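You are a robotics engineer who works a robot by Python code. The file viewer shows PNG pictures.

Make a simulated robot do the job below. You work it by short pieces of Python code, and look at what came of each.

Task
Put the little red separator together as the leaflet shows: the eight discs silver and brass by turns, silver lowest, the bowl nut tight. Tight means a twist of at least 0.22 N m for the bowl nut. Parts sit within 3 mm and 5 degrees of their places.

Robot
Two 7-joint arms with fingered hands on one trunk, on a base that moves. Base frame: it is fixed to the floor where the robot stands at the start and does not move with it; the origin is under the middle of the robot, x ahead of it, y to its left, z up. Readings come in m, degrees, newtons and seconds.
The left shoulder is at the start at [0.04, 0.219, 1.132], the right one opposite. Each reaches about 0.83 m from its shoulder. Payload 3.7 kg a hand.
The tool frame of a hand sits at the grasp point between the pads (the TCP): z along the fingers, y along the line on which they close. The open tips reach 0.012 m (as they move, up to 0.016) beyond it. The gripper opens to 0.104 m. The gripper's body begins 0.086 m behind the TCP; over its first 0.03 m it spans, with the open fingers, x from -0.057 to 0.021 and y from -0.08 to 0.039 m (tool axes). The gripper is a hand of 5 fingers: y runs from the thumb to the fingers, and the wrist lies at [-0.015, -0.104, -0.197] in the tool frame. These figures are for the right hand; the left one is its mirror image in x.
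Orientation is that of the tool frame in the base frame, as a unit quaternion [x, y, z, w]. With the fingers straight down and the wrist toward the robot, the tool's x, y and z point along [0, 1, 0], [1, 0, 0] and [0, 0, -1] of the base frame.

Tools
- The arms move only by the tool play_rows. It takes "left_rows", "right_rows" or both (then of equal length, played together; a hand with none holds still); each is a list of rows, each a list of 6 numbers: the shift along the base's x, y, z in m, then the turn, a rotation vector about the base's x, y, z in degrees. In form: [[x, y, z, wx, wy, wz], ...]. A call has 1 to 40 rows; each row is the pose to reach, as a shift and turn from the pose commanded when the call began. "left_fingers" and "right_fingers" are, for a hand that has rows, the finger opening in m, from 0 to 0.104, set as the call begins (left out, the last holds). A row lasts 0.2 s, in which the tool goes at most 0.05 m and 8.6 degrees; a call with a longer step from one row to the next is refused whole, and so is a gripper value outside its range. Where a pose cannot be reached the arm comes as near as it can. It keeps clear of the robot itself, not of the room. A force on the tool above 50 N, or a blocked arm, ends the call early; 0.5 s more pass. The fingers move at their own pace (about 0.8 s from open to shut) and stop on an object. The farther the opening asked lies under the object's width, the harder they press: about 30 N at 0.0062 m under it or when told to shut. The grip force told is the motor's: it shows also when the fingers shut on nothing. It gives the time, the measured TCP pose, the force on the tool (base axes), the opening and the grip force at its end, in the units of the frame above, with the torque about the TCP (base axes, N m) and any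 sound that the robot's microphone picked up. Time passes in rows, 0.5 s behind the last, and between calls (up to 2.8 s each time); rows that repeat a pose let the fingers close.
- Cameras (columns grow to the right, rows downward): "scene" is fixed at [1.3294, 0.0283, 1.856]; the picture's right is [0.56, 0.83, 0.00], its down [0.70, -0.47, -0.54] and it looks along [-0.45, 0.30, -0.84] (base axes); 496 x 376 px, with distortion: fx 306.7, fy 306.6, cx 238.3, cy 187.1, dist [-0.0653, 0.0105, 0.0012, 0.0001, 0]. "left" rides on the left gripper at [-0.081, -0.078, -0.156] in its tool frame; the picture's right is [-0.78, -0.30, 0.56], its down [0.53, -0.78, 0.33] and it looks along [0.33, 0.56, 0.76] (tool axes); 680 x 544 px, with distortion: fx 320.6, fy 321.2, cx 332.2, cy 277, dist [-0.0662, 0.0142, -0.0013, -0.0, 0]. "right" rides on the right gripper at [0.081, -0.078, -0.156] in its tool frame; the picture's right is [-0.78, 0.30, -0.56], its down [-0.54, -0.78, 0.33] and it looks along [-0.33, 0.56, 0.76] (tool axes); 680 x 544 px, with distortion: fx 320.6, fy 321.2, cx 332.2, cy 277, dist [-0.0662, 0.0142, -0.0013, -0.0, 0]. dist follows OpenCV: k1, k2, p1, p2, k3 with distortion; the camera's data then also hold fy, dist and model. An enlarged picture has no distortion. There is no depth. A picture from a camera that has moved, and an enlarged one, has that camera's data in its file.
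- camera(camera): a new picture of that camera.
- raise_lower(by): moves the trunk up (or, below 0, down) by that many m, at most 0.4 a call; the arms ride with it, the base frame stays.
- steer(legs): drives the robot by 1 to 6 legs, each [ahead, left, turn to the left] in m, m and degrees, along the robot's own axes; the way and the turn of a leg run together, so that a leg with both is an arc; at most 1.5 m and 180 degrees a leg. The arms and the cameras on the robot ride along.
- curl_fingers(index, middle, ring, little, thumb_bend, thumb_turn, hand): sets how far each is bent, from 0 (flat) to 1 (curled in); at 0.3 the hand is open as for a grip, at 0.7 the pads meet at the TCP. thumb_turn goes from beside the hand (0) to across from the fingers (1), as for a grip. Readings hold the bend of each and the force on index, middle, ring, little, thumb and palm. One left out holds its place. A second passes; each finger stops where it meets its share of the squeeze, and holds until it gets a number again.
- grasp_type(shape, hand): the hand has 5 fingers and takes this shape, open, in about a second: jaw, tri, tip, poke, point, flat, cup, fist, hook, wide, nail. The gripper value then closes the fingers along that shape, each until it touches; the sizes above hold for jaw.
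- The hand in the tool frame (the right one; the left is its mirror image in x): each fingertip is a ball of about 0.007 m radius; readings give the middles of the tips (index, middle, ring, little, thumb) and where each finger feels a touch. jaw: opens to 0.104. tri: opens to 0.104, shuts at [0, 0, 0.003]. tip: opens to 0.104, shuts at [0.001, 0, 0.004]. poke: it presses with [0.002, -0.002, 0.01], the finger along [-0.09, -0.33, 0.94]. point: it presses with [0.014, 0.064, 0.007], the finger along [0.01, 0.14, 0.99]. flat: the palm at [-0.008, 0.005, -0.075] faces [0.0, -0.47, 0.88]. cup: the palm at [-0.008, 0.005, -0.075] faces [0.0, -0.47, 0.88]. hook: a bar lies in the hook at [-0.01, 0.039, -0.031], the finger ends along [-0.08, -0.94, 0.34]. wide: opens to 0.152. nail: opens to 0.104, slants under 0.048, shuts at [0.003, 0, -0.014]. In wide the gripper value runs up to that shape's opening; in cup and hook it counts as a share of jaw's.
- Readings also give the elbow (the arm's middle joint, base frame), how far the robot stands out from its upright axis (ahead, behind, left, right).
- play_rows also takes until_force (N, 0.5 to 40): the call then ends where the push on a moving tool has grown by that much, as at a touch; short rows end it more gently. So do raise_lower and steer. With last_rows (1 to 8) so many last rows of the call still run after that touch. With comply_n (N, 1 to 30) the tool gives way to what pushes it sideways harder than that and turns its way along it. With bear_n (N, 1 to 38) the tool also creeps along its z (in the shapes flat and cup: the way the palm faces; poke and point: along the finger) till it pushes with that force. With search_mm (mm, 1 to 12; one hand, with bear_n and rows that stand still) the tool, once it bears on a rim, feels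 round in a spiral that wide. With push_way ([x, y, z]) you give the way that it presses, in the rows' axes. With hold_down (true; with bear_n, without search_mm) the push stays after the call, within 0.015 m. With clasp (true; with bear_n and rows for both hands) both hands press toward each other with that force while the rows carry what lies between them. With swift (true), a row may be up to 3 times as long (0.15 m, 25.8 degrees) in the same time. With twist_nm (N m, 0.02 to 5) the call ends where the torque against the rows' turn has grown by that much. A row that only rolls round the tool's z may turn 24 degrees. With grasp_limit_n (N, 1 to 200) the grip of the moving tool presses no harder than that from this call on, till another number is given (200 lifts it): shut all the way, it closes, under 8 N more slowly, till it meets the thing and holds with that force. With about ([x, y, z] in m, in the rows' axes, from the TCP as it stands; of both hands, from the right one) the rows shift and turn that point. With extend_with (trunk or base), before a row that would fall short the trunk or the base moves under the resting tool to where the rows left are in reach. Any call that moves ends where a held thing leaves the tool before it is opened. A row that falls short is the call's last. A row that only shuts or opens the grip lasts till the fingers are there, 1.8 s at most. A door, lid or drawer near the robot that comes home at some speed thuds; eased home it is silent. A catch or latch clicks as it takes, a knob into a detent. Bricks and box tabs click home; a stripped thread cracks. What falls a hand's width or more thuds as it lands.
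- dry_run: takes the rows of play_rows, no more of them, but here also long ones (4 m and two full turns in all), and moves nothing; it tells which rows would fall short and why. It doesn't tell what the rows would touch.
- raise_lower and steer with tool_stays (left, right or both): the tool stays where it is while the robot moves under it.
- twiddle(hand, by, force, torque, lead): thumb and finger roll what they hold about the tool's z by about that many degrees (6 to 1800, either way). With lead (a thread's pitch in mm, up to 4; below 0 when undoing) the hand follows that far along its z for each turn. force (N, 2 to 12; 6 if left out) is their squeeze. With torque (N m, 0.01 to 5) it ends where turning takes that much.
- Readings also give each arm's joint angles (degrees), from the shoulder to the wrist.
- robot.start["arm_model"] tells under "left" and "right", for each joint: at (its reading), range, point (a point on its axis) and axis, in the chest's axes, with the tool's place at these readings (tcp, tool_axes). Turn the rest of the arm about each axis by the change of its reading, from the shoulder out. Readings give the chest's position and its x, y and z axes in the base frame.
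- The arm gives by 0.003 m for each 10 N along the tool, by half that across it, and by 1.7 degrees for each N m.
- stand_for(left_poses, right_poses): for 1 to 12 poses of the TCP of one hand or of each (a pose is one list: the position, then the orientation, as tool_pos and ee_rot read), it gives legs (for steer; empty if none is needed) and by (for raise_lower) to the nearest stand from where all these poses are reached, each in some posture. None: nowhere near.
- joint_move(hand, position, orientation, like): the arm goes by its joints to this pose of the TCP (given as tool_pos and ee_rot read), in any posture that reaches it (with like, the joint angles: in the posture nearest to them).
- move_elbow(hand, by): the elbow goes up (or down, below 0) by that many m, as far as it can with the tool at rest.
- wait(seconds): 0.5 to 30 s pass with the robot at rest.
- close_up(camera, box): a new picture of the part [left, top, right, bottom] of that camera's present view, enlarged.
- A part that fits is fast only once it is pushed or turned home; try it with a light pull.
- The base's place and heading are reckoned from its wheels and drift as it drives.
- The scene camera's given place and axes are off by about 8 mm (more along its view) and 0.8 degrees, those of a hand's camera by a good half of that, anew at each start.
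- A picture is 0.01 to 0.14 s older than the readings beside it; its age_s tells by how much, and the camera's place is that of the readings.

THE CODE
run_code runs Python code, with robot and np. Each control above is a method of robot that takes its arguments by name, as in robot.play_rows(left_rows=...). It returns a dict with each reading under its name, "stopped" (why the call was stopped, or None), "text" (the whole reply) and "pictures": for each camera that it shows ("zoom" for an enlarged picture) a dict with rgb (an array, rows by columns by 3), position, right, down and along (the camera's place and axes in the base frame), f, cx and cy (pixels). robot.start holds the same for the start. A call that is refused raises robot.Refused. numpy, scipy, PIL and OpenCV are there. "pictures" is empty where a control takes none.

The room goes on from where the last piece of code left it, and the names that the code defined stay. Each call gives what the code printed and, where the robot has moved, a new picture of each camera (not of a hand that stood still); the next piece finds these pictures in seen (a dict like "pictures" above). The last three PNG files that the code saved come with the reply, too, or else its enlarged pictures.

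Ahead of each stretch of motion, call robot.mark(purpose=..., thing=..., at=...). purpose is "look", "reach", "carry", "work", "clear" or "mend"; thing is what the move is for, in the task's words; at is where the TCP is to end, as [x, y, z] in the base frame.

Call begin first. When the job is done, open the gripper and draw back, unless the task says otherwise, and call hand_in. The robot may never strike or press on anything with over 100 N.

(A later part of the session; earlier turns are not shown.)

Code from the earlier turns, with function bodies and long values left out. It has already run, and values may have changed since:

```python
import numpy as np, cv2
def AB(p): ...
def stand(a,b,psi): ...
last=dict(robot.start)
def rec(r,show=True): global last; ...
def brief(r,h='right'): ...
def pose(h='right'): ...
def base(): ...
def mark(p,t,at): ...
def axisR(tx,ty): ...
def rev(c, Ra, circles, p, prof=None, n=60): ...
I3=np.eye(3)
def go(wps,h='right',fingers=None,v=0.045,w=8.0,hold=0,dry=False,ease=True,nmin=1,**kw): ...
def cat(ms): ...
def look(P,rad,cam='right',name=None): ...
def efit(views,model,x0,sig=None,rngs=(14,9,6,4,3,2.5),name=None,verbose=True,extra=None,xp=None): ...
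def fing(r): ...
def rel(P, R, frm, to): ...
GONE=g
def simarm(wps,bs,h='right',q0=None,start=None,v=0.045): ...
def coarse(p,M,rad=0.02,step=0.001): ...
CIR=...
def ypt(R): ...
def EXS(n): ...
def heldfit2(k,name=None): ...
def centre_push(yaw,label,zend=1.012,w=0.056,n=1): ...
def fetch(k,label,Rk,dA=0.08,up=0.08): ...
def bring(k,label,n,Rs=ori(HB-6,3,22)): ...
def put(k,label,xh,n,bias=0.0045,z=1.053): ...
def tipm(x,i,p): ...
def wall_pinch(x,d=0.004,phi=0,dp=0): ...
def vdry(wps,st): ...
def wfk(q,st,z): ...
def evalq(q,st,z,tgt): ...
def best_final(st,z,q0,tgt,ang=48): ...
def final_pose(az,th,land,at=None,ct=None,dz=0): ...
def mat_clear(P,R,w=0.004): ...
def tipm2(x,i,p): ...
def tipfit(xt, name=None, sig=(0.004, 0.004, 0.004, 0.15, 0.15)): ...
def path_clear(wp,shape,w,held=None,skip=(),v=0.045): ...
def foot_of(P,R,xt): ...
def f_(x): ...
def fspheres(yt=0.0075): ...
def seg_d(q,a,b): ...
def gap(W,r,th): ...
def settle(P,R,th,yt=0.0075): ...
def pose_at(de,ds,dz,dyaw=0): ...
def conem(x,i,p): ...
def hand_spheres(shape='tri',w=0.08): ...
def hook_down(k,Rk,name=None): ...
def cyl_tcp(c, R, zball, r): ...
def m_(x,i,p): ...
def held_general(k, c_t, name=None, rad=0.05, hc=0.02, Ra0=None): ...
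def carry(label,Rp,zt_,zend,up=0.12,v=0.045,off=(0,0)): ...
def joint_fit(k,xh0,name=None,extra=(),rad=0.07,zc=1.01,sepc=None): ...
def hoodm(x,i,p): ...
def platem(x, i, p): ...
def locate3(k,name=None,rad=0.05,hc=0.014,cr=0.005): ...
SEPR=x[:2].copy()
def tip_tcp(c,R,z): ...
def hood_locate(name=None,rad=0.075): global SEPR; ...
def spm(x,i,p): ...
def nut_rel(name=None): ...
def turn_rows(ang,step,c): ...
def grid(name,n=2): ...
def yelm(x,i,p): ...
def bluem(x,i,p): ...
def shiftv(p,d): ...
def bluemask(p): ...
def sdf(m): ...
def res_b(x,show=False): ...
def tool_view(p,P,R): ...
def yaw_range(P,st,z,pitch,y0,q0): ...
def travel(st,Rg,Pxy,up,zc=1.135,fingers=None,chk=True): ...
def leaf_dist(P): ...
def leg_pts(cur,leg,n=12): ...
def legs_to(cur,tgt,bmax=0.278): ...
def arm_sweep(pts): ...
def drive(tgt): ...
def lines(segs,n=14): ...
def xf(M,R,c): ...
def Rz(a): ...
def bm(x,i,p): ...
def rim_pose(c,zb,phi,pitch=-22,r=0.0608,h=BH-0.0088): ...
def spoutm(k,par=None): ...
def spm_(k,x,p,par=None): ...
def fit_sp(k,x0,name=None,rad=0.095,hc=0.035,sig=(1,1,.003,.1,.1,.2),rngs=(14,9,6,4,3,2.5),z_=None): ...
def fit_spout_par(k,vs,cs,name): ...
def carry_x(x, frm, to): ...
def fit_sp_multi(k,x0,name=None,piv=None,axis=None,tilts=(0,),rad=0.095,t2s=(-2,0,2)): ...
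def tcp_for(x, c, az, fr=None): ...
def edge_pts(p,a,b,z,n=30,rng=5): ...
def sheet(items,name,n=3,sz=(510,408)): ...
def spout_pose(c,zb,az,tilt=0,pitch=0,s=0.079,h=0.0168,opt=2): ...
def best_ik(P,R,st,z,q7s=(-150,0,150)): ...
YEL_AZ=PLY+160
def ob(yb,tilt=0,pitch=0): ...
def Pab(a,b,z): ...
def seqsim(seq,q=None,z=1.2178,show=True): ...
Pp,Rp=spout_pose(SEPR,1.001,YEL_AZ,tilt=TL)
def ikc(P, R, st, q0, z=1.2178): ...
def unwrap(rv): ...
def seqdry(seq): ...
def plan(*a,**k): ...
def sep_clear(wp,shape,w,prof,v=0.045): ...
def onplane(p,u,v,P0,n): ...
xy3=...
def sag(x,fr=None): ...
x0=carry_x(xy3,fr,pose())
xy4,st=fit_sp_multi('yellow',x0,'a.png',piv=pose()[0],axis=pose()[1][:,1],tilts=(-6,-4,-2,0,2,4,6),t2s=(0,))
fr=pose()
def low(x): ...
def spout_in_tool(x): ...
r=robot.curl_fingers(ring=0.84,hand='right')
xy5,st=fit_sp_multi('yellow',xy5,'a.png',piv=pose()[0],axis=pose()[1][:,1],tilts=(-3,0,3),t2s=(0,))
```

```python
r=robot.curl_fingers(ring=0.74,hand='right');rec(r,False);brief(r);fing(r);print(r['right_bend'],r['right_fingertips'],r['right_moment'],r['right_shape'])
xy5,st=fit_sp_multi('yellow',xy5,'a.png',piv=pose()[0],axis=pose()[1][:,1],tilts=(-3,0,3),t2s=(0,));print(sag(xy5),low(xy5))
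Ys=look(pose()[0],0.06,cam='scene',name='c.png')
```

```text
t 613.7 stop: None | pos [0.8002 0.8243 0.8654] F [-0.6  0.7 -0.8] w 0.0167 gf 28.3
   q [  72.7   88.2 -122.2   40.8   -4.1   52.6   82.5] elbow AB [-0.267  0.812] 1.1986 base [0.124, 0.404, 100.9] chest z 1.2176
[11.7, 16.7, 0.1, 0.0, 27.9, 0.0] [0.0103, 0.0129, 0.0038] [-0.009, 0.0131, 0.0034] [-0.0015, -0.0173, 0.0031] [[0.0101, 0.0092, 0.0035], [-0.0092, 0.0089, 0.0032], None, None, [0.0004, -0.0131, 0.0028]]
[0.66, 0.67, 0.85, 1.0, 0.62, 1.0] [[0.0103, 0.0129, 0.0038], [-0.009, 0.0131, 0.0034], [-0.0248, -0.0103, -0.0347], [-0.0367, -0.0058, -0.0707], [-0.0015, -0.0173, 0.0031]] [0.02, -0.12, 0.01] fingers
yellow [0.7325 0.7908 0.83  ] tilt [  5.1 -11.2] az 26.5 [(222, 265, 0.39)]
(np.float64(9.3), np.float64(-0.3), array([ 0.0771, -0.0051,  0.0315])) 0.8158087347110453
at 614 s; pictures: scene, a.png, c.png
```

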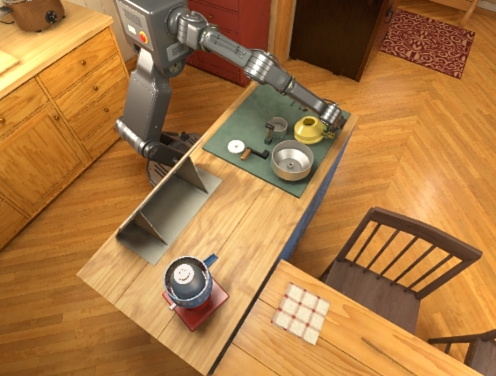

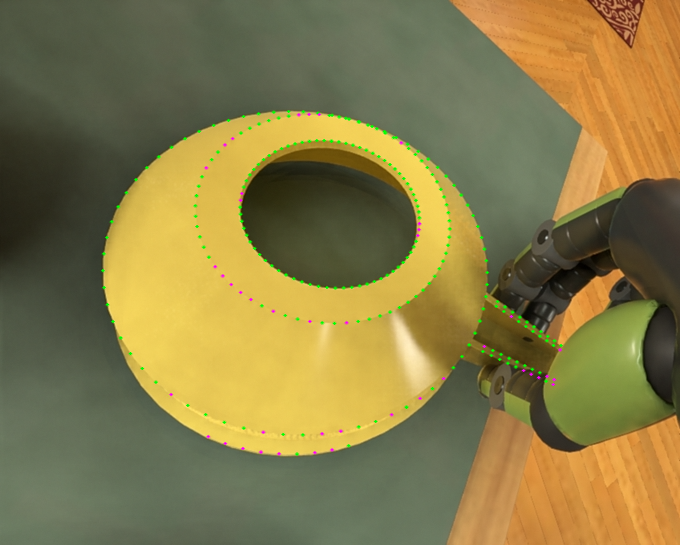

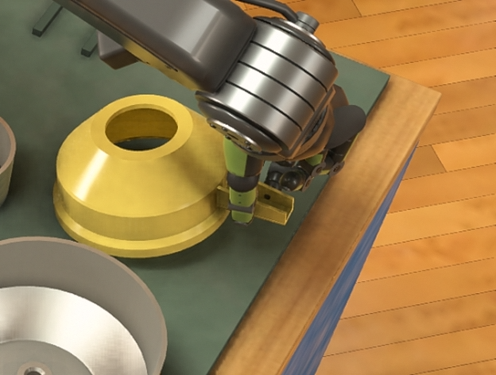

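```python
r=robot.curl_fingers(ring=0.72,hand='right');rec(r,False);fing(r);print(r['t'],r['right_bend'],r['right_fingertips'],r['right_moment'],r['right_shape'])
Ys=look(pose()[0],0.06,cam='scene',name='c.png')
```

```text
[11.7, 16.6, 0.0, 0.0, 27.9, 0.0] [0.0103, 0.0129, 0.0038] [-0.009, 0.0131, 0.0034] [-0.0015, -0.0173, 0.0031] [[0.0102, 0.0095, 0.0043], [-0.0093, 0.0085, 0.0032], None, None, [-0.0007, -0.0135, 0.0032]]
614.6 [0.66, 0.67, 0.79, 1.0, 0.62, 1.0] [[0.0103, 0.0129, 0.0038], [-0.009, 0.0131, 0.0034], [-0.026, -0.0064, -0.0202], [-0.0367, -0.0058, -0.0707], [-0.0015, -0.0173, 0.0031]] [0.06, -0.08, 0.01] fingers
at 615 s; pictures: scene, c.png
```

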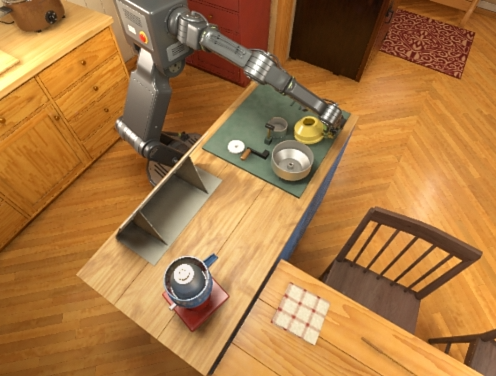

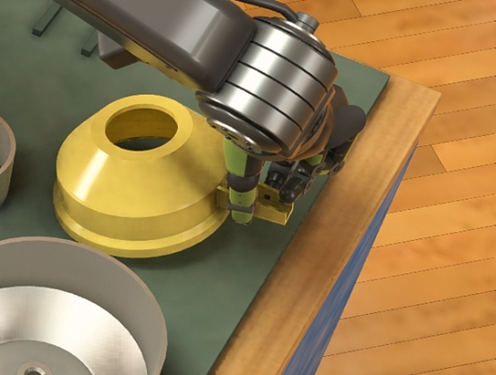

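```python
r=robot.curl_fingers(ring=0.70,hand='right');rec(r,False);fing(r);print(r['t'],r['right_bend'],r['right_fingertips'],r['right_moment'],r['right_shape'])
xy5,st=fit_sp_multi('yellow',xy5,'a.png',piv=pose()[0],axis=pose()[1][:,1],tilts=(-3,0,3),t2s=(0,));print(sag(xy5),low(xy5));print(spout_in_tool(xy5))
Ys=look(pose()[0],0.06,cam='scene',name='c.png')
```

```text
[11.6, 16.6, 1.0, 0.1, 27.4, 0.0] [0.0103, 0.0129, 0.0038] [-0.009, 0.0131, 0.0034] [-0.0015, -0.0173, 0.0031] [[0.0104, 0.0097, 0.0041], [-0.0085, 0.0086, 0.003], [-0.0261, 0.0067, -0.0031], None, [0.0002, -0.0128, 0.0031]]
615.5 [0.66, 0.66, 0.74, 1.0, 0.62, 1.0] [[0.0103, 0.0129, 0.0038], [-0.009, 0.0131, 0.0034], [-0.0259, 0.0001, -0.0085], [-0.0367, -0.0058, -0.0707], [-0.0015, -0.0173, 0.0031]] [0.08, -0.12, 0.03] fingers
yellow [0.7328 0.7902 0.83  ] tilt [  5.  -11.2] az 26.9 [(226, 265, 0.42)]
(np.float64(9.3), np.float64(-0.1), array([ 0.0771, -0.0058,  0.0314])) 0.8159318315530683
[[[-0.0141, -0.0073, -0.0019], [-0.0128, 0.0102, -0.0017]], [[-0.0213, -0.0063, -0.0011], [-0.02, 0.0104, -0.0009]], [[-0.0285, -0.0054, -0.0003], [-0.0273, 0.0106, -0.0001]]]
at 616 s; pictures: scene, a.png, c.png
```

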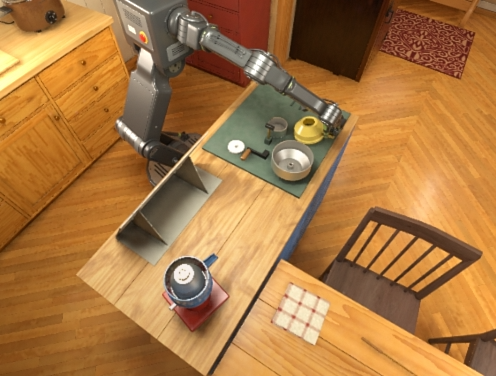

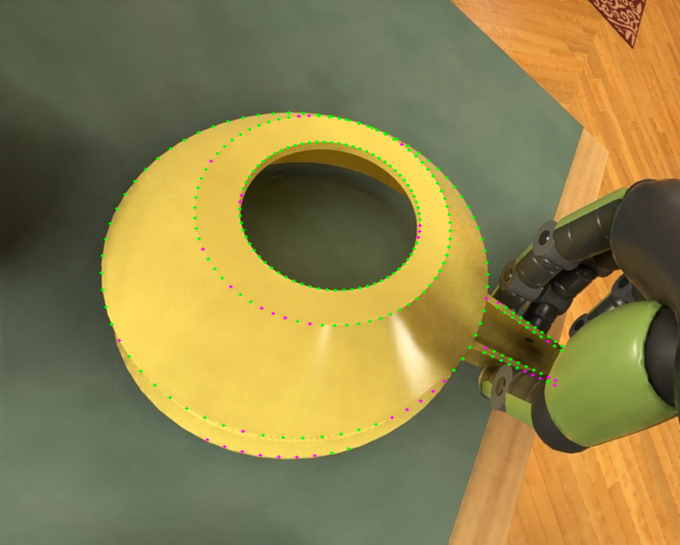

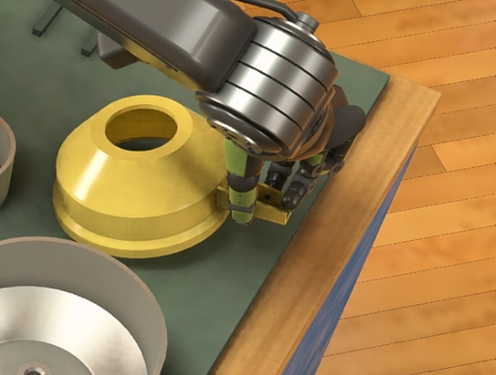

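```python
fr=pose()
P1,R1=tcp_for(xy5,[xy5[0],xy5[1],0.858],np.degrees(xy5[5]),fr);print(P1,ypt(R1))
assert go([(P1,R1)],dry=True,v=0.008,w=3)
mark('carry','yellow spout cover',Pp)
r=go([(P1,R1)],v=0.008,w=3);fing(r);print(r['right_bend'],r['right_fingertips'][2],r['right_moment'])
x0=carry_x(xy5,fr,pose())
xy6,st=fit_sp_multi('yellow',x0,'a.png',piv=pose()[0],axis=pose()[1][:,1],tilts=(-12,-9,-6,-3,0,3,6,9,12),t2s=(-3,0,3));fr=pose();print(sag(xy6),low(xy6))
```

```text
[0.8055 0.8266 0.8766] [89.1  9.3 -0.1]
6 rows: right hand would fall short: row 5, 6 (row 5: the arm is stretched; short by 0.004 m and 4.0 degrees; the last pose is in reach with the trunk moved by -0.15 m; with extend_with the robot looks for a place from which the rows are in reach)
right fingertips at the last pose, as now bent (base frame): [[0.791, 0.835, 0.874], [0.808, 0.842, 0.872], [0.83, 0.837, 0.88], [0.851, 0.84, 0.941], [0.812, 0.811, 0.873]]
Traceback (most recent call last):
  File "code251", line 3, in <module>
    assert go([(P1,R1)],dry=True,v=0.008,w=3)
           ~~^^^^^^^^^^^^^^^^^^^^^^^^^^^^^^^^
AssertionError
at 616 s; pictures: scene
```

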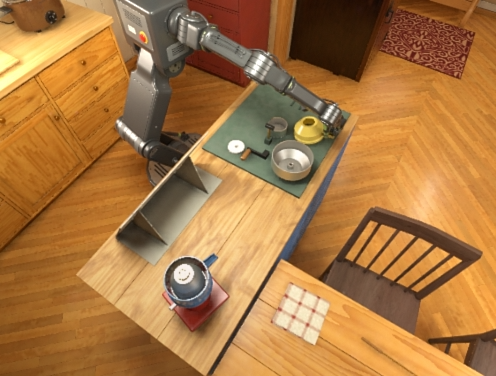

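```python
fr=pose()
mark('carry','yellow spout cover',Pp)
r=go([(fr[0]+[0,0,0.025],None)],v=0.008);fing(r);print(r['right_bend'],r['right_fingertips'][2],r['right_moment'])
x0=carry_x(xy5,fr,pose())
xy6,st=fit_sp_multi('yellow',x0,'a.png',piv=pose()[0],axis=pose()[1][:,1],tilts=(-12,-9,-6,-3,0,3,6,9,12),t2s=(-3,0,3));fr=pose();print(sag(xy6),low(xy6))
```

```text
t 616.6 stop: None | pos [0.7988 0.825  0.8905] F [-0.3  0.  -2. ] w 0.0167 gf 28.6
   q [  77.6   92.3 -116.5   44.9  -17.6   53.1   89.6] elbow AB [-0.246  0.808] 1.2094 base [0.124, 0.404, 100.9] chest z 1.2176
[11.4, 16.4, 4.8, 0.0, 24.6, 0.1] [0.0098, 0.0122, 0.0032] [-0.0075, 0.0148, 0.0047] [-0.004, -0.0166, 0.0019] [[0.0097, 0.0081, 0.0029], [-0.009, 0.0109, 0.0034], [-0.0265, 0.0108, 0.0014], None, [-0.003, -0.0124, 0.0032]]
[0.66, 0.63, 0.71, 1.0, 0.63, 1.0] [-0.027, 0.0046, -0.0013] [0.04, -0.08, -0.01]
yellow [0.7376 0.779  0.8643] tilt [-0.2 -7. ] az 36.4 [(230, 256, 0.4)]
(np.float64(3.4), np.float64(3.1), array([ 0.0754, -0.0191,  0.0222])) 0.8561940081905816
at 617 s; pictures: scene, right, a.png
```

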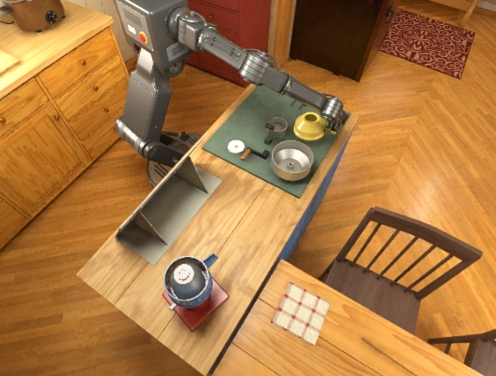

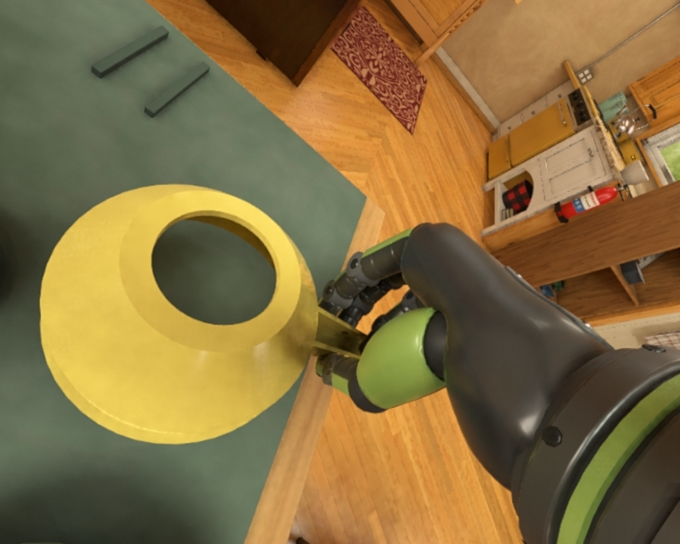

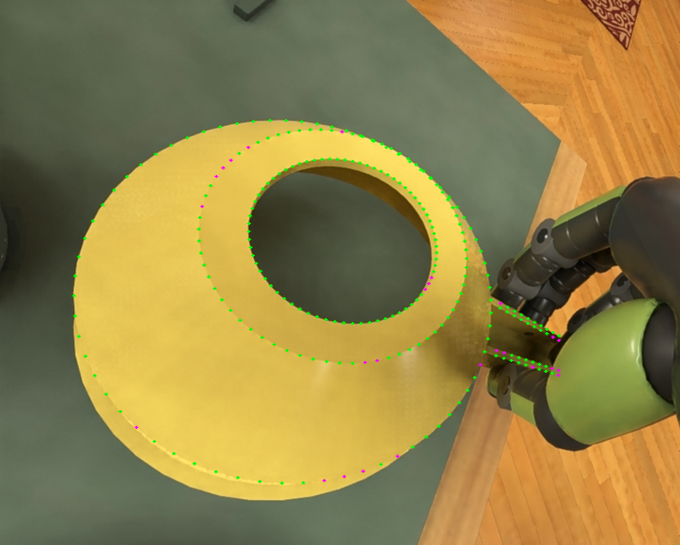

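```python
r=robot.wait(seconds=2);rec(r,False);brief(r);fing(r);print(r['right_bend'],r['right_fingertips'][2],r['right_moment'])
xy7,st=fit_sp_multi('yellow',xy6,'a.png',piv=pose()[0],axis=pose()[1][:,1],tilts=(-3,0,3),t2s=(-3,0,3));fr=pose();print(sag(xy7),low(xy7));print(spout_in_tool(xy7))
Y8=look(pose()[0],0.045,name='b.png');Ys=look(pose()[0],0.06,cam='scene',name='c.png')
```

```text
t 618.6 stop: None | pos [0.7988 0.825  0.8903] F [ 0.1 -0.5 -1.8] w 0.0165 gf 28.9
   q [  77.5   92.3 -116.5   44.8  -17.4   53.1   89.5] elbow AB [-0.246  0.808] 1.2094 base [0.124, 0.404, 100.9] chest z 1.2176
[11.4, 16.3, 5.0, 0.1, 24.6, 0.0] [0.0098, 0.0122, 0.0032] [-0.0084, 0.0163, 0.0036] [-0.0049, -0.0157, 0.0015] [[0.0084, 0.0078, 0.0031], [-0.009, 0.0124, 0.0042], [-0.0256, 0.0116, 0.0012], None, [-0.0035, -0.012, 0.0023]]
[0.67, 0.63, 0.71, 1.0, 0.63, 1.0] [-0.0272, 0.0062, -0.0006] [0.03, -0.12, 0.03]
yellow [0.7391 0.7776 0.8644] tilt [-0.5 -7.2] az 37.7 [(225, 256, 0.34)]
(np.float64(3.4), np.float64(3.4), array([ 0.0746, -0.021 ,  0.022 ])) 0.8560978798070727
[[[-0.0181, -0.0033, -0.0008], [-0.0136, 0.0136, 0.0005]], [[-0.0249, -0.0012, 0.0009], [-0.0205, 0.015, 0.0021]], [[-0.0317, 0.0009, 0.0026], [-0.0275, 0.0163, 0.0037]]]
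at 619 s; pictures: scene, a.png, b.png, c.png
```

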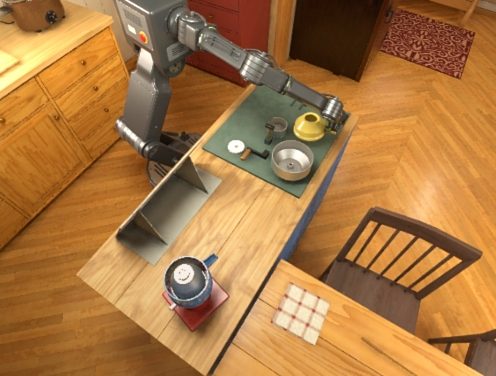

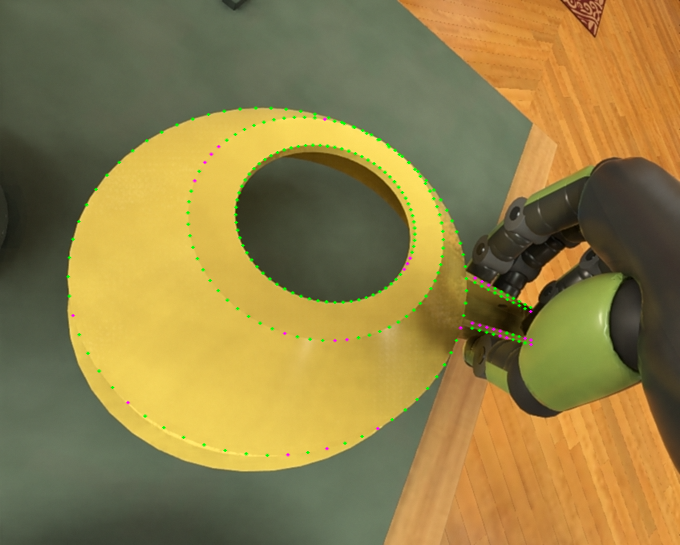

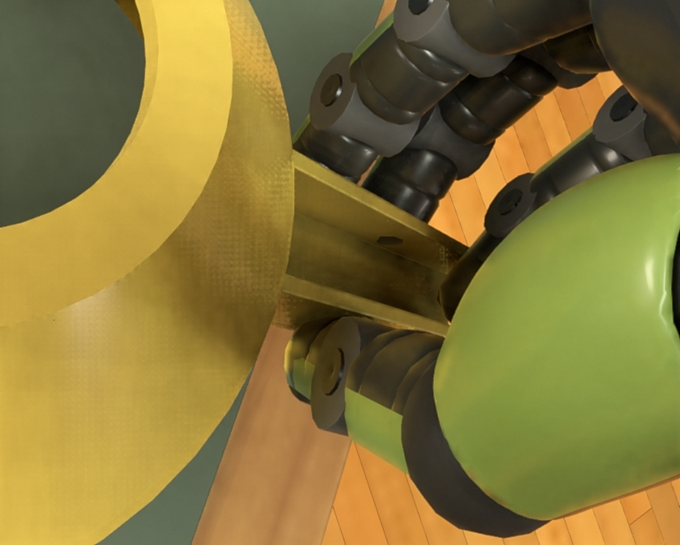

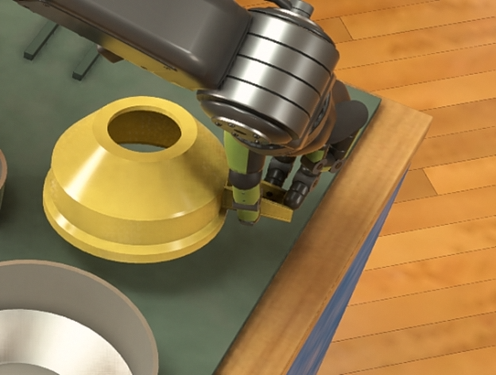

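```python
Pp,Rp=tcp_for(xy7,[*SEPR,1.001],YEL_AZ,fr);print(AB(Pp),Pp[2],ypt(Rp))
for psi in (55,62,70,78):
    for A in (-0.2,-0.15,-0.1,-0.05):
        b=best_ik(Pp,Rp,stand(A,0.272,psi),1.2178,(-40,));c=best_ik(Pp+[0,0,.08],Rp,stand(A,0.272,psi),1.2178,(-40,))
        if b and c and b[0]>=6: print(psi,A,b[:3],c[:2])
```

```text
[0.3296 0.9099] 1.0196891954144418 [-139.2    3.4    3.4]
55 -0.2 (15, [72, 99, -92, 21, -109, 100, -65], 0.155) (11, [29, 102, -56, 16, -102, 104, -72])
55 -0.15 (7, [74, 106, -88, 44, -110, 108, -51], 0.156) (0, [55, 108, -63, 41, -113, 115, -57])
62 -0.15 (13, [71, 113, -96, 41, -101, 102, -53], 0.156) (6, [57, 115, -79, 38, -103, 109, -60])
62 -0.1 (7, [72, 116, -92, 55, -102, 108, -43], 0.156) (0, [59, 118, -75, 53, -103, 115, -49])
70 -0.15 (17, [75, 120, -107, 33, -97, 98, -60], 0.156) (11, [62, 121, -94, 30, -96, 104, -66])
70 -0.1 (12, [71, 124, -100, 51, -97, 103, -47], 0.156) (5, [62, 126, -87, 48, -98, 110, -53])
70 -0.05 (7, [71, 125, -96, 62, -97, 108, -37], 0.156) (0, [62, 128, -82, 60, -97, 115, -43])
78 -0.1 (16, [75, 131, -109, 43, -95, 99, -53], 0.156) (10, [65, 132, -98, 40, -95, 105, -60])
78 -0.05 (12, [72, 133, -104, 57, -94, 103, -43], 0.156) (5, [64, 135, -92, 55, -95, 110, -48])
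at 619 s; pictures: none, as the robot has not moved
```

```python
stY=stand(-0.14,0.272,73);fr=pose();b0=base()
a_=np.linspace(0,2*np.pi,24,endpoint=False);M=axisR(xy7[3],xy7[4])@Rz(xy7[5])
HW=np.vstack([np.c_[r_*np.cos(a_),r_*np.sin(a_),0*a_+h_] for r_,h_ in[(0.0665,0),(0.0627,0.03),(0.0364,0.06)]]+[[[0.11,0,0.005]]])@M.T+xy7[:3];HT=(HW-fr[0])@fr[1]
Pe,Re=rel(Pp+[0,0,0.085],Rp,stY,b0);print(AB(Pe),Pe[2],ypt(Re))
wp=[(fr[0]+[0,0,0.07],ob(-268,-2,0)),(Pab(-0.34,1.0,1.03),ob(-238,2,-10)),(Pab(-0.18,0.97,1.07),ob(-195,3,-20)),(Pab(-0.02,0.945,1.10),ob(-155,3,-10)),(Pe,Re)]
path_clear(wp,'tri',0.02,held=HT,skip=('yellow',),v=0.035);simarm(wp,b0)
go(wp,dry=True,v=0.035,w=6)
print(seqdry([(P,R,b0) for P,R in wp]+[(Pp,Rp,stY)]))
seqsim([(P,R,b0) for P,R in wp]+[(Pp,Rp,stY)])
```

```text
[0.0966 0.947 ] 1.1046891954144415 [-134.7    3.4    3.4]
hand (np.float64(0.0964), 'tank') mat 0.0793 held (0.0268, 'cup')
arm axis to leaflet 0.185 at 17 / 21 ik err 0.0 q end [ 63. 124. -96.  29. -96. 104. -67.] elbow [-0.11  0.74] 1.29
27 rows: every row is in reach
every row is in reach
[  82.   96. -100.   46.  -40.   64.  101.] margin 39 err 0.0 leaf 0.222 elbow [-0.23  0.81] 1.22
[ 79. 107. -80.  56. -60.  95.  88.] margin 20 err 0.0 leaf 0.2 elbow [-0.18  0.79] 1.23
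[ 75. 125. -76.  69. -73. 109.  42.] margin 6 err 0.0 leaf 0.194 elbow [-0.1   0.73] 1.27
[ 65. 132. -82.  55. -84. 114. -25.] margin 0 err 0.0 leaf 0.186 elbow [-0.08  0.7 ] 1.3
[ 63. 124. -96.  29. -97. 104. -67.] margin 3 err 0.0 leaf 0.187 elbow [-0.11  0.74] 1.29
[  77.  123. -108.   34.  -99.   98.  -60.] margin 14 err 0.0 leaf 0.148 elbow [0.12 0.71] 1.25
at 619 s; pictures: scene
```

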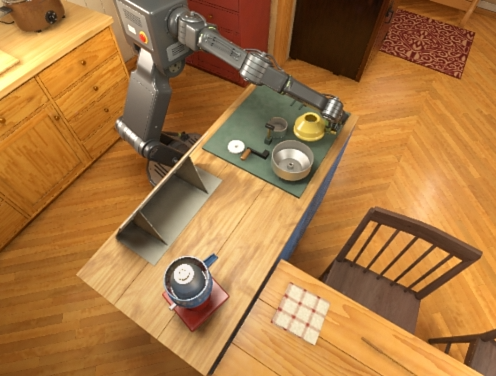

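```python
wp=[(fr[0]+[0,0,0.07],ob(-268,-2,0)),(Pab(-0.34,1.0,1.01),ob(-238,2,-10)),(Pab(-0.18,0.97,1.04),ob(-195,3,-22)),(Pab(-0.02,0.945,1.075),ob(-155,3,-12)),(Pe,Re)]
path_clear(wp,'tri',0.02,held=HT,skip=('yellow',),v=0.035);simarm(wp,b0)
assert go(wp,dry=True,v=0.035,w=6)
mark('carry','yellow spout cover',Pp)
r=go(wp,v=0.035,w=6);fing(r);print(r['right_bend'],r['right_fingertips'][2],r['right_moment'])
GONE.add('yellow')
x0=carry_x(xy7,fr,pose())
xy8,st=fit_sp_multi('yellow',x0,'a.png',piv=pose()[0],axis=pose()[1][:,1],tilts=(-6,-3,0,3,6),t2s=(-3,0,3));fr=pose();print(sag(xy8),low(xy8))
```

```text
hand (np.float64(0.0966), 'tank') mat 0.0799 held (0.0272, 'cup')
arm axis to leaflet 0.182 at 17 / 21 ik err 0.0 q end [ 64. 124. -96.  29. -97. 104. -67.] elbow [-0.11  0.74] 1.29
27 rows: every row is in reach
t 625.1 stop: None | pos [0.9082 0.2885 1.106 ] F [ 0.5 -1.  -2. ] w 0.0164 gf 29.2
   q [  56.6  122.7 -106.    28.9  -81.1   99.5  -67.3] elbow AB [-0.123  0.739] 1.3007 base [0.124, 0.404, 100.9] chest z 1.2189
[11.4, 16.4, 4.8, 0.0, 25.2, 0.1] [0.0098, 0.0122, 0.0032] [-0.0084, 0.0163, 0.0036] [-0.0055, -0.0169, 0.0021] [[0.0097, 0.0076, 0.0029], [-0.0091, 0.0123, 0.0039], [-0.0257, 0.012, 0.0012], None, [-0.0036, -0.0112, 0.0015]]
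[0.67, 0.63, 0.71, 1.0, 0.62, 1.0] [-0.0278, 0.0074, -0.0004] [-0.01, 0.15, 0.04]
yellow [0.986  0.2825 1.0856] tilt [0.7 0.9] az 176.2 [(239, 256, 0.36)]
(np.float64(4.4), np.float64(3.8), array([ 0.0735, -0.0236,  0.0233])) 1.0843733785300387
at 625 s; pictures: scene, right, a.png
```

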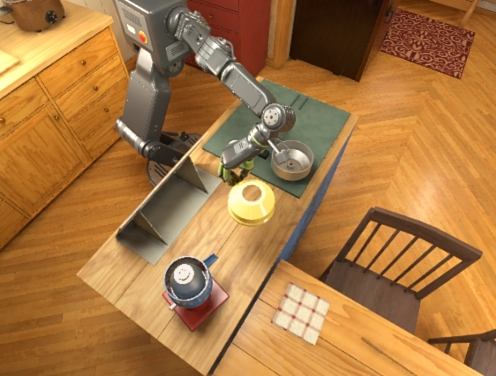

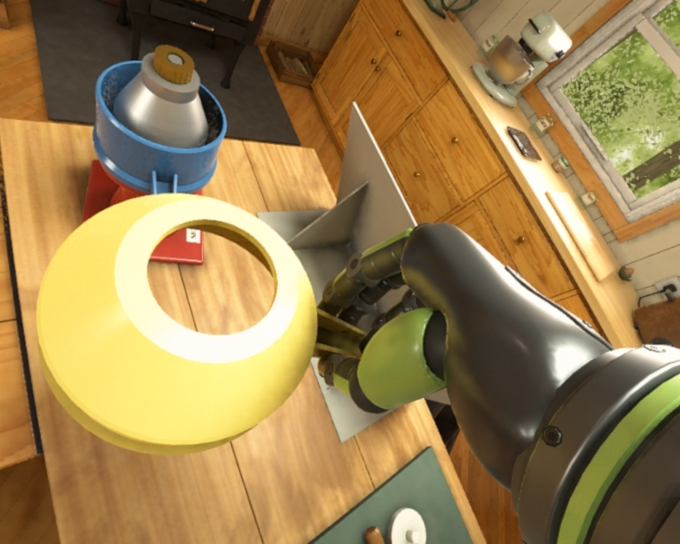

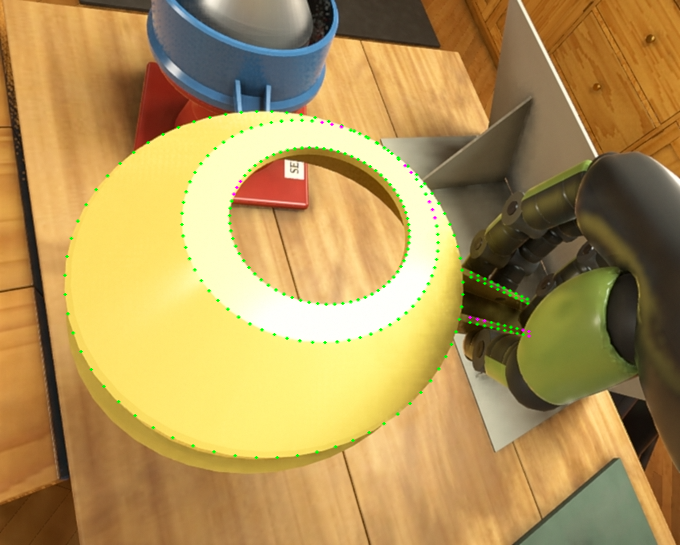

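```python
BL1=look(np.r_[SEPR,0.99],0.095,name='b.png')
HC=CIR['hood'][0][2:4];NUTC=[(0.0165,1.0615,'all'),(0.0081,1.0615,'all')]
def stackm(x,i,p):
    c=np.r_[x[:2],x[2]]
    return cat([rev(c+[0,0,0.9431],I3,CIR['blue'][0],p,None,n=72),xf(spoutm('blue'),Rz(x[3]),c+[0,0,0.9431]),rev(c+[0,0,0.9503],I3,HC,p,CIR['hood'][1],n=40),rev(c,I3,NUTC[:1],p,None,n=30)])
x0=np.r_[SEPR,0,np.radians(104.2)];d=coarse(BL1,stackm(x0,0,BL1),0.02,0.001);x0[:2]+=d
xs,st=efit([BL1],stackm,x0,sig=[1,1,.002,.05],rngs=(7,5,3,2.5),name='a.png');print(xs[:2]-SEPR,np.degrees(xs[3]))
```

```text
fit [1.0363 0.0343 0.0013 1.8058] [(157, 273, 0.56)]
[-0.0066 -0.0095] 103.46641094060293
at 625 s; pictures: b.png, a.png
```

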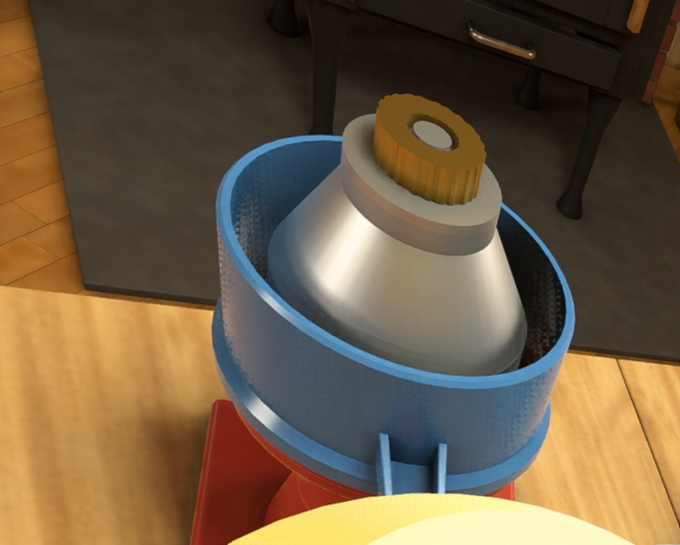

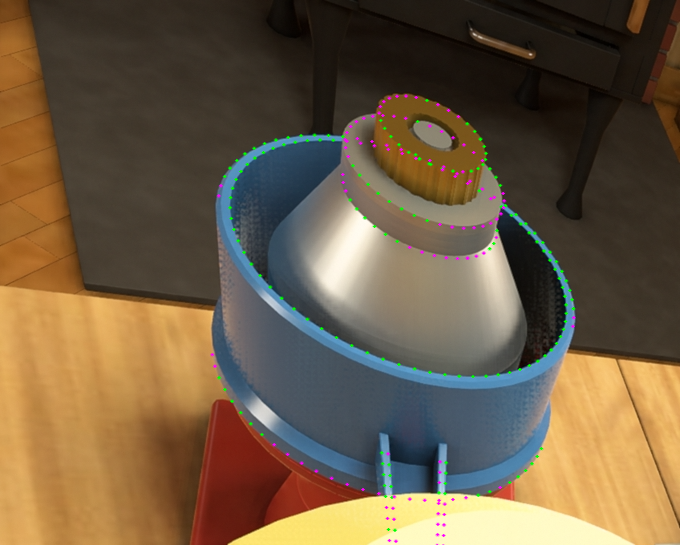

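```python
SEPR=xs[:2].copy()
Vp=look(np.r_[SEPR,0.82],0.12,name='b.png')
Pp,Rp=tcp_for(xy8,[*SEPR,1.001],YEL_AZ,fr);print(AB(Pp),ypt(Rp),AB(SEPR))
for psi in (69,72,75):
    for A in (-0.15,-0.13,-0.11):
        st_=stand(A,0.272,psi);b=best_ik(Pp,Rp,st_,1.2178,(-40,));c=rel(xy8[:3],I3,base(),st_)[0]
        print(psi,A,b[:2] if b else None,(AB(c)-AB(SEPR)).round(3))
```

```text
[0.3356 0.9002] [-141.2    4.4    3.8] [0.38   0.9647]
69 -0.15 (16, [74, 121, -106, 37, -97, 99, -56]) [ 0.029 -0.025]
69 -0.13 (14, [72, 123, -103, 44, -97, 101, -51]) [ 0.049 -0.025]
69 -0.11 (13, [71, 124, -101, 50, -97, 102, -46]) [ 0.069 -0.025]
72 -0.15 (17, [76, 123, -109, 33, -97, 98, -59]) [-0.007  0.003]
72 -0.13 (16, [74, 125, -107, 41, -96, 99, -53]) [0.013 0.003]
72 -0.11 (14, [72, 127, -104, 48, -96, 101, -48]) [0.033 0.003]
75 -0.15 (18, [79, 124, -112, 27, -98, 97, -63]) [-0.044  0.03 ]
75 -0.13 (17, [76, 127, -110, 37, -96, 98, -56]) [-0.024  0.03 ]
75 -0.11 (15, [74, 129, -107, 45, -96, 100, -51]) [-0.004  0.03 ]
at 625 s; pictures: b.png
```

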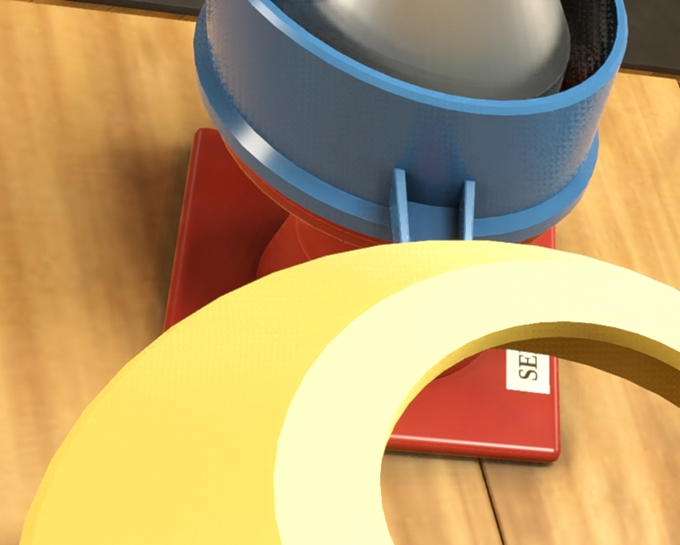

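```python
print(edge_pts(Vp,(195,135),(165,325),0.812),edge_pts(Vp,(392,447),(552,463),0.806))
stY=stand(-0.143,0.272,71.7)
r=drive(stY);fing(r)
x0=carry_x(xy8,fr,pose())
xy9,st=fit_sp_multi('yellow',x0,'a.png',piv=pose()[0],axis=pose()[1][:,1],tilts=(-3,0,3),t2s=(-3,0,3));fr=pose();print(sag(xy9),low(xy9))
Ys=look(np.r_[SEPR,1.04],0.12,cam='scene',name='c.png')
```

```text
(np.float64(98.93533257701237), array([1.1175, 0.0288]), 28, np.float64(3.479498724355386e-05)) (np.float64(8.987569307955113), array([0.984 , 0.1051]), 26, np.float64(7.514170309697619e-05))
legs [[-0.173, -0.045, -5.8]] arm-leaflet 0.143
t 627.3 stop: None | pos [0.9612 0.0438 1.1037] F [ 0.   0.3 -1.4] w 0.0164 gf 29.0
   q [  56.5  122.9 -105.8   29.2  -81.    99.4  -67.1] elbow AB [0.1   0.714] 1.3013 base [0.1915, 0.2427, 95.0] chest z 1.2211
[11.4, 16.5, 4.9, 0.0, 25.5, 0.1] [0.01, 0.0103, 0.0031] [-0.008, 0.0162, 0.0052] [-0.0055, -0.0169, 0.0021] [[0.0084, 0.0073, 0.0036], [-0.0093, 0.0117, 0.0041], [-0.0257, 0.013, 0.0013], None, [-0.0049, -0.0114, 0.002]]
yellow [1.0382 0.0321 1.0835] tilt [1.2 0.6] az 171.7 [(230, 256, 0.36)]
(np.float64(4.5), np.float64(4.0), array([ 0.0727, -0.0253,  0.0232])) 1.082023243517908
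at 627 s; pictures: scene, right, left, a.png, c.png
```

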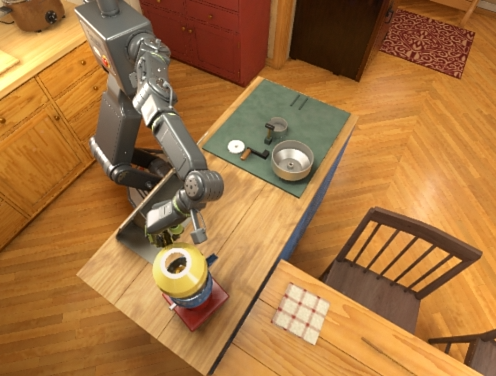

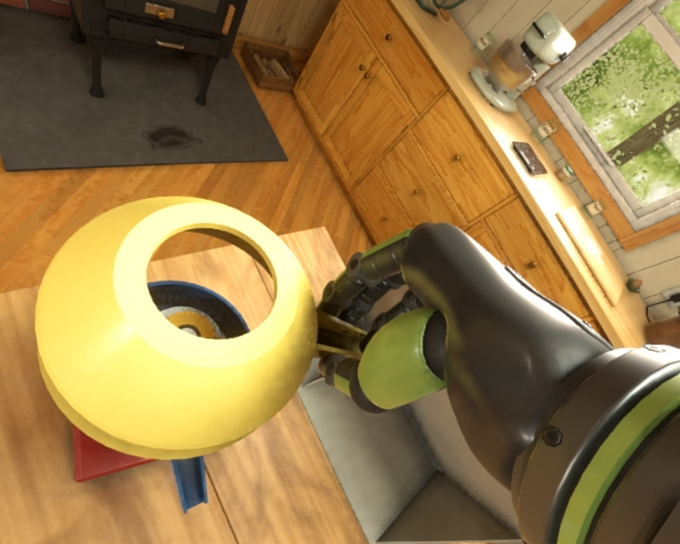

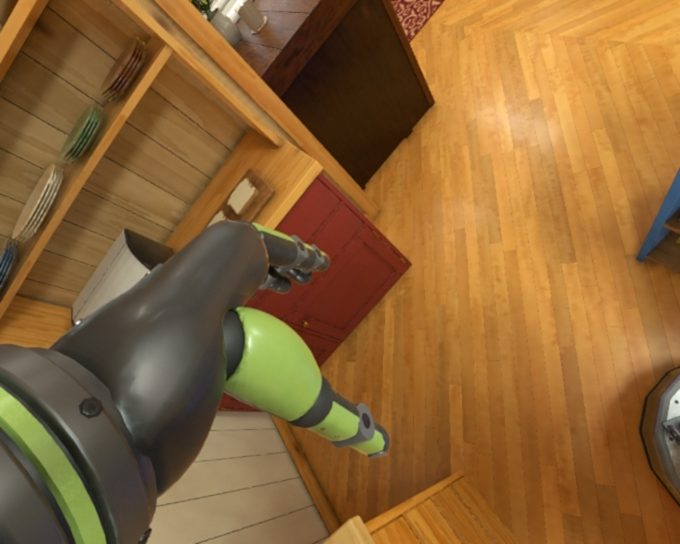

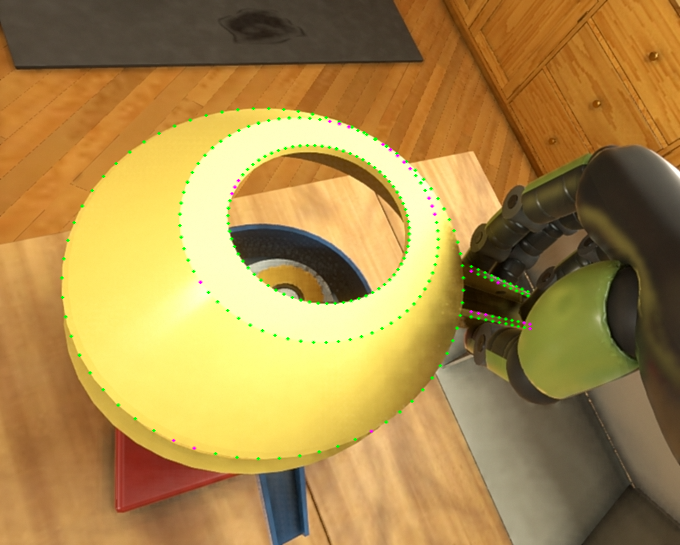

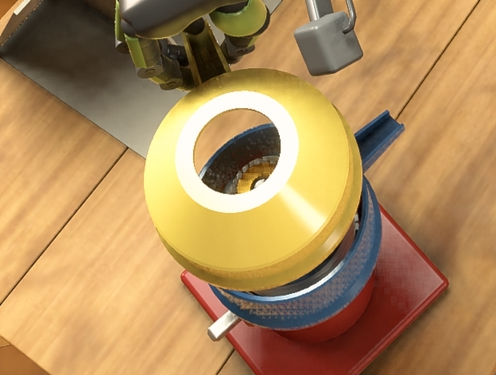

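```python
PLY=8.95;YEL_AZ=PLY+160
P1,R1=tcp_for(xy9,[*SEPR,1.019],YEL_AZ,fr)
assert go([(P1,R1)],dry=True,v=0.02)
r=go([(P1,R1)],v=0.02,until_force=4);fing(r)
x0=carry_x(xy9,fr,pose())
xy10,st=fit_sp_multi('yellow',x0,'a.png',piv=pose()[0],axis=pose()[1][:,1],tilts=(-2,0,2),t2s=(-2,0,2));fr=pose();print(sag(xy10),low(xy10))
def thru(p,P,xc,r_=0.0245):
    # points seen through the cover's hole
    o=np.array(p['position']);M=axisR(xc[3],xc[4]);a=(o-xc[:3])@M;b=(P-xc[:3])@M;m=np.ones(len(P),bool)
    for h in (0.0604,0.056):
        t=(h-a[2])/(b[:,2]-a[2]);q=a+(b-a)*t[:,None];m&=np.hypot(q[:,0],q[:,1])<r_
    return m
def nutfit(xc,name):
    z_=look(xc[:3]+[0,0,0.052],0.04)
    def m_(x,i,p):
        P,T,m=rev(np.r_[x[:2],x[2]],I3,[(0.0081,1.0615,'all'),(0.0165,1.0615,'all'),(0.0254,1.047,'far')],p,None,n=48);return P,T,m&thru(p,P,xc)
    x0=np.r_[SEPR,0];x0[:2]+=coarse(z_,m_(x0,0,z_),0.006,0.0005)
    x,st=efit([z_],m_,x0,sig=[1,1,.0007],rngs=(8,5,3),name=name);return x,st
xn,st=nutfit(xy10,'b.png');print('nut-cover',xn[:2]-xy10[:2])
Ys=look(np.r_[SEPR,1.02],0.11,cam='scene',name='c.png')
```

```text
5 rows: every row is in reach
t 631.0 stop: None | pos [0.96   0.0508 1.0397] F [ 0.5  0.7 -1.4] w 0.0164 gf 29.2
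   q [  65.   121.5 -114.    34.1  -81.4   95.4  -57.3] elbow AB [0.108 0.715] 1.2733 base [0.1915, 0.2428, 95.0] chest z 1.2187
[11.4, 16.4, 5.1, 0.1, 25.4, 0.0] [0.01, 0.0103, 0.0031] [-0.008, 0.0162, 0.0052] [-0.0055, -0.0169, 0.0021] [[0.0078, 0.0073, 0.0036], [-0.0097, 0.0119, 0.0039], [-0.0259, 0.0135, 0.0012], None, [-0.005, -0.0117, 0.0024]]
yellow [1.0366 0.0355 1.0206] tilt [ 0.3 -0.1] az 169.3 [(232, 256, 0.39)]
(np.float64(4.7), np.float64(3.9), array([ 0.0726, -0.0255,  0.0234])) 1.0202779540586895
fit [1.0378 0.0346 0.0012] [(78, 120, 0.58)]
nut-cover [ 0.0011 -0.001 ]
at 631 s; pictures: scene, right, a.png, b.png, c.png
```

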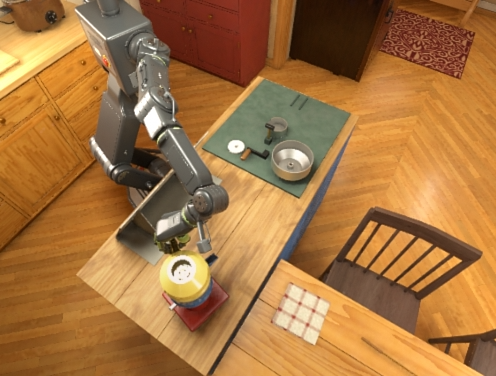

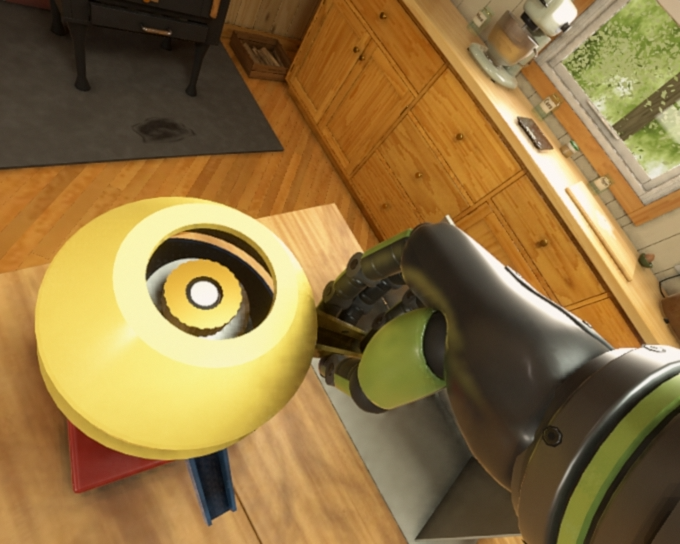

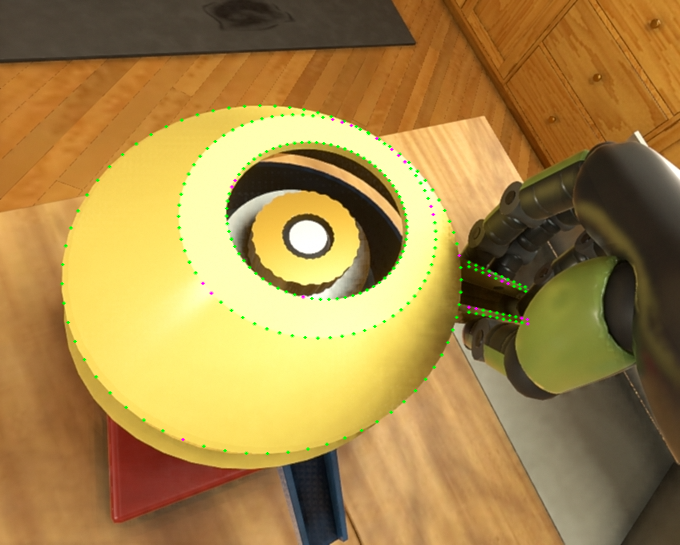

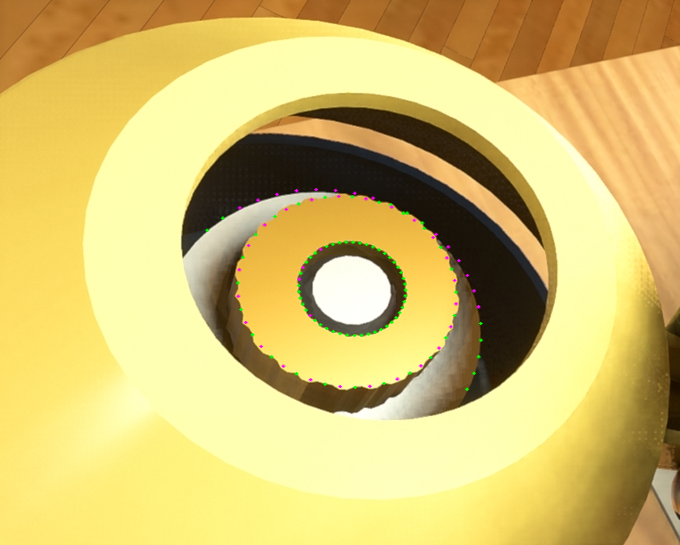

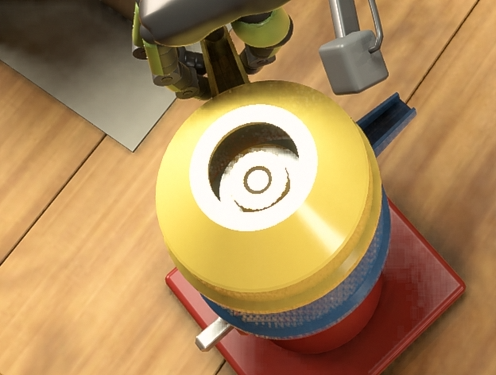

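```python
SEPR=xn[:2].copy()
rows=[[0.0011,-0.0009,-d,0,0,0] for d in (0.004,0.008,0.011,0.014,0.017,0.0195,0.021)]
r=robot.play_rows(right_rows=rows,until_force=3.5);rec(r,False);brief(r);fing(r);print(r.get('right_moment'))
x0=carry_x(xy10,fr,pose());print(x0)
xy11,st=fit_sp_multi('yellow',x0,'a.png',piv=pose()[0],axis=pose()[1][:,1],tilts=(-4,-2,0,2,4),t2s=(-2,0,2));fr=pose();print(sag(xy11),low(xy11))
xn,st=nutfit(xy11,'b.png');print('nut-cover',xn[:2]-xy11[:2])
Ys=look(np.r_[SEPR,1.02],0.11,cam='scene',name='c.png')
```

```text
t 632.9 stop: stopped in row 7 (right hand): the force on the tool changed by as much as was asked; the commanded pose now lies on the row's line, as far along as the tool got | pos [0.9596 0.0501 1.0258] F [1.3 0.1 0.3] w 0.0161 gf 29.4
   q [  67.4  120.9 -116.5   33.8  -81.5   94.4  -56.7] elbow AB [0.11  0.718] 1.2674 base [0.1915, 0.2428, 95.0] chest z 1.2187
[12.3, 16.4, 4.5, 0.1, 25.9, 0.0] [0.01, 0.0103, 0.0031] [-0.008, 0.0162, 0.0052] [-0.0074, -0.0158, 0.0023] [[0.0085, 0.0073, 0.0037], [-0.0092, 0.0117, 0.0041], [-0.0265, 0.0129, 0.0014], None, [-0.0054, -0.0106, 0.0019]]
[-0.03, 0.11, 0.02]
[ 1.0362  0.0347  1.0067  0.0048 -0.0019  2.9532]
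yellow [1.0365 0.0359 1.0086] tilt [-0.4 -1.2] az 170.1 [(235, 256, 0.38)]
(np.float64(3.4), np.float64(3.9), array([ 0.0724, -0.0266,  0.0215])) 1.0071166516230472
fit [1.0375 0.0348 0.001 ] [(72, 121, 0.55)]
nut-cover [ 0.0009 -0.0012]
at 633 s; pictures: scene, right, a.png, b.png, c.png
```

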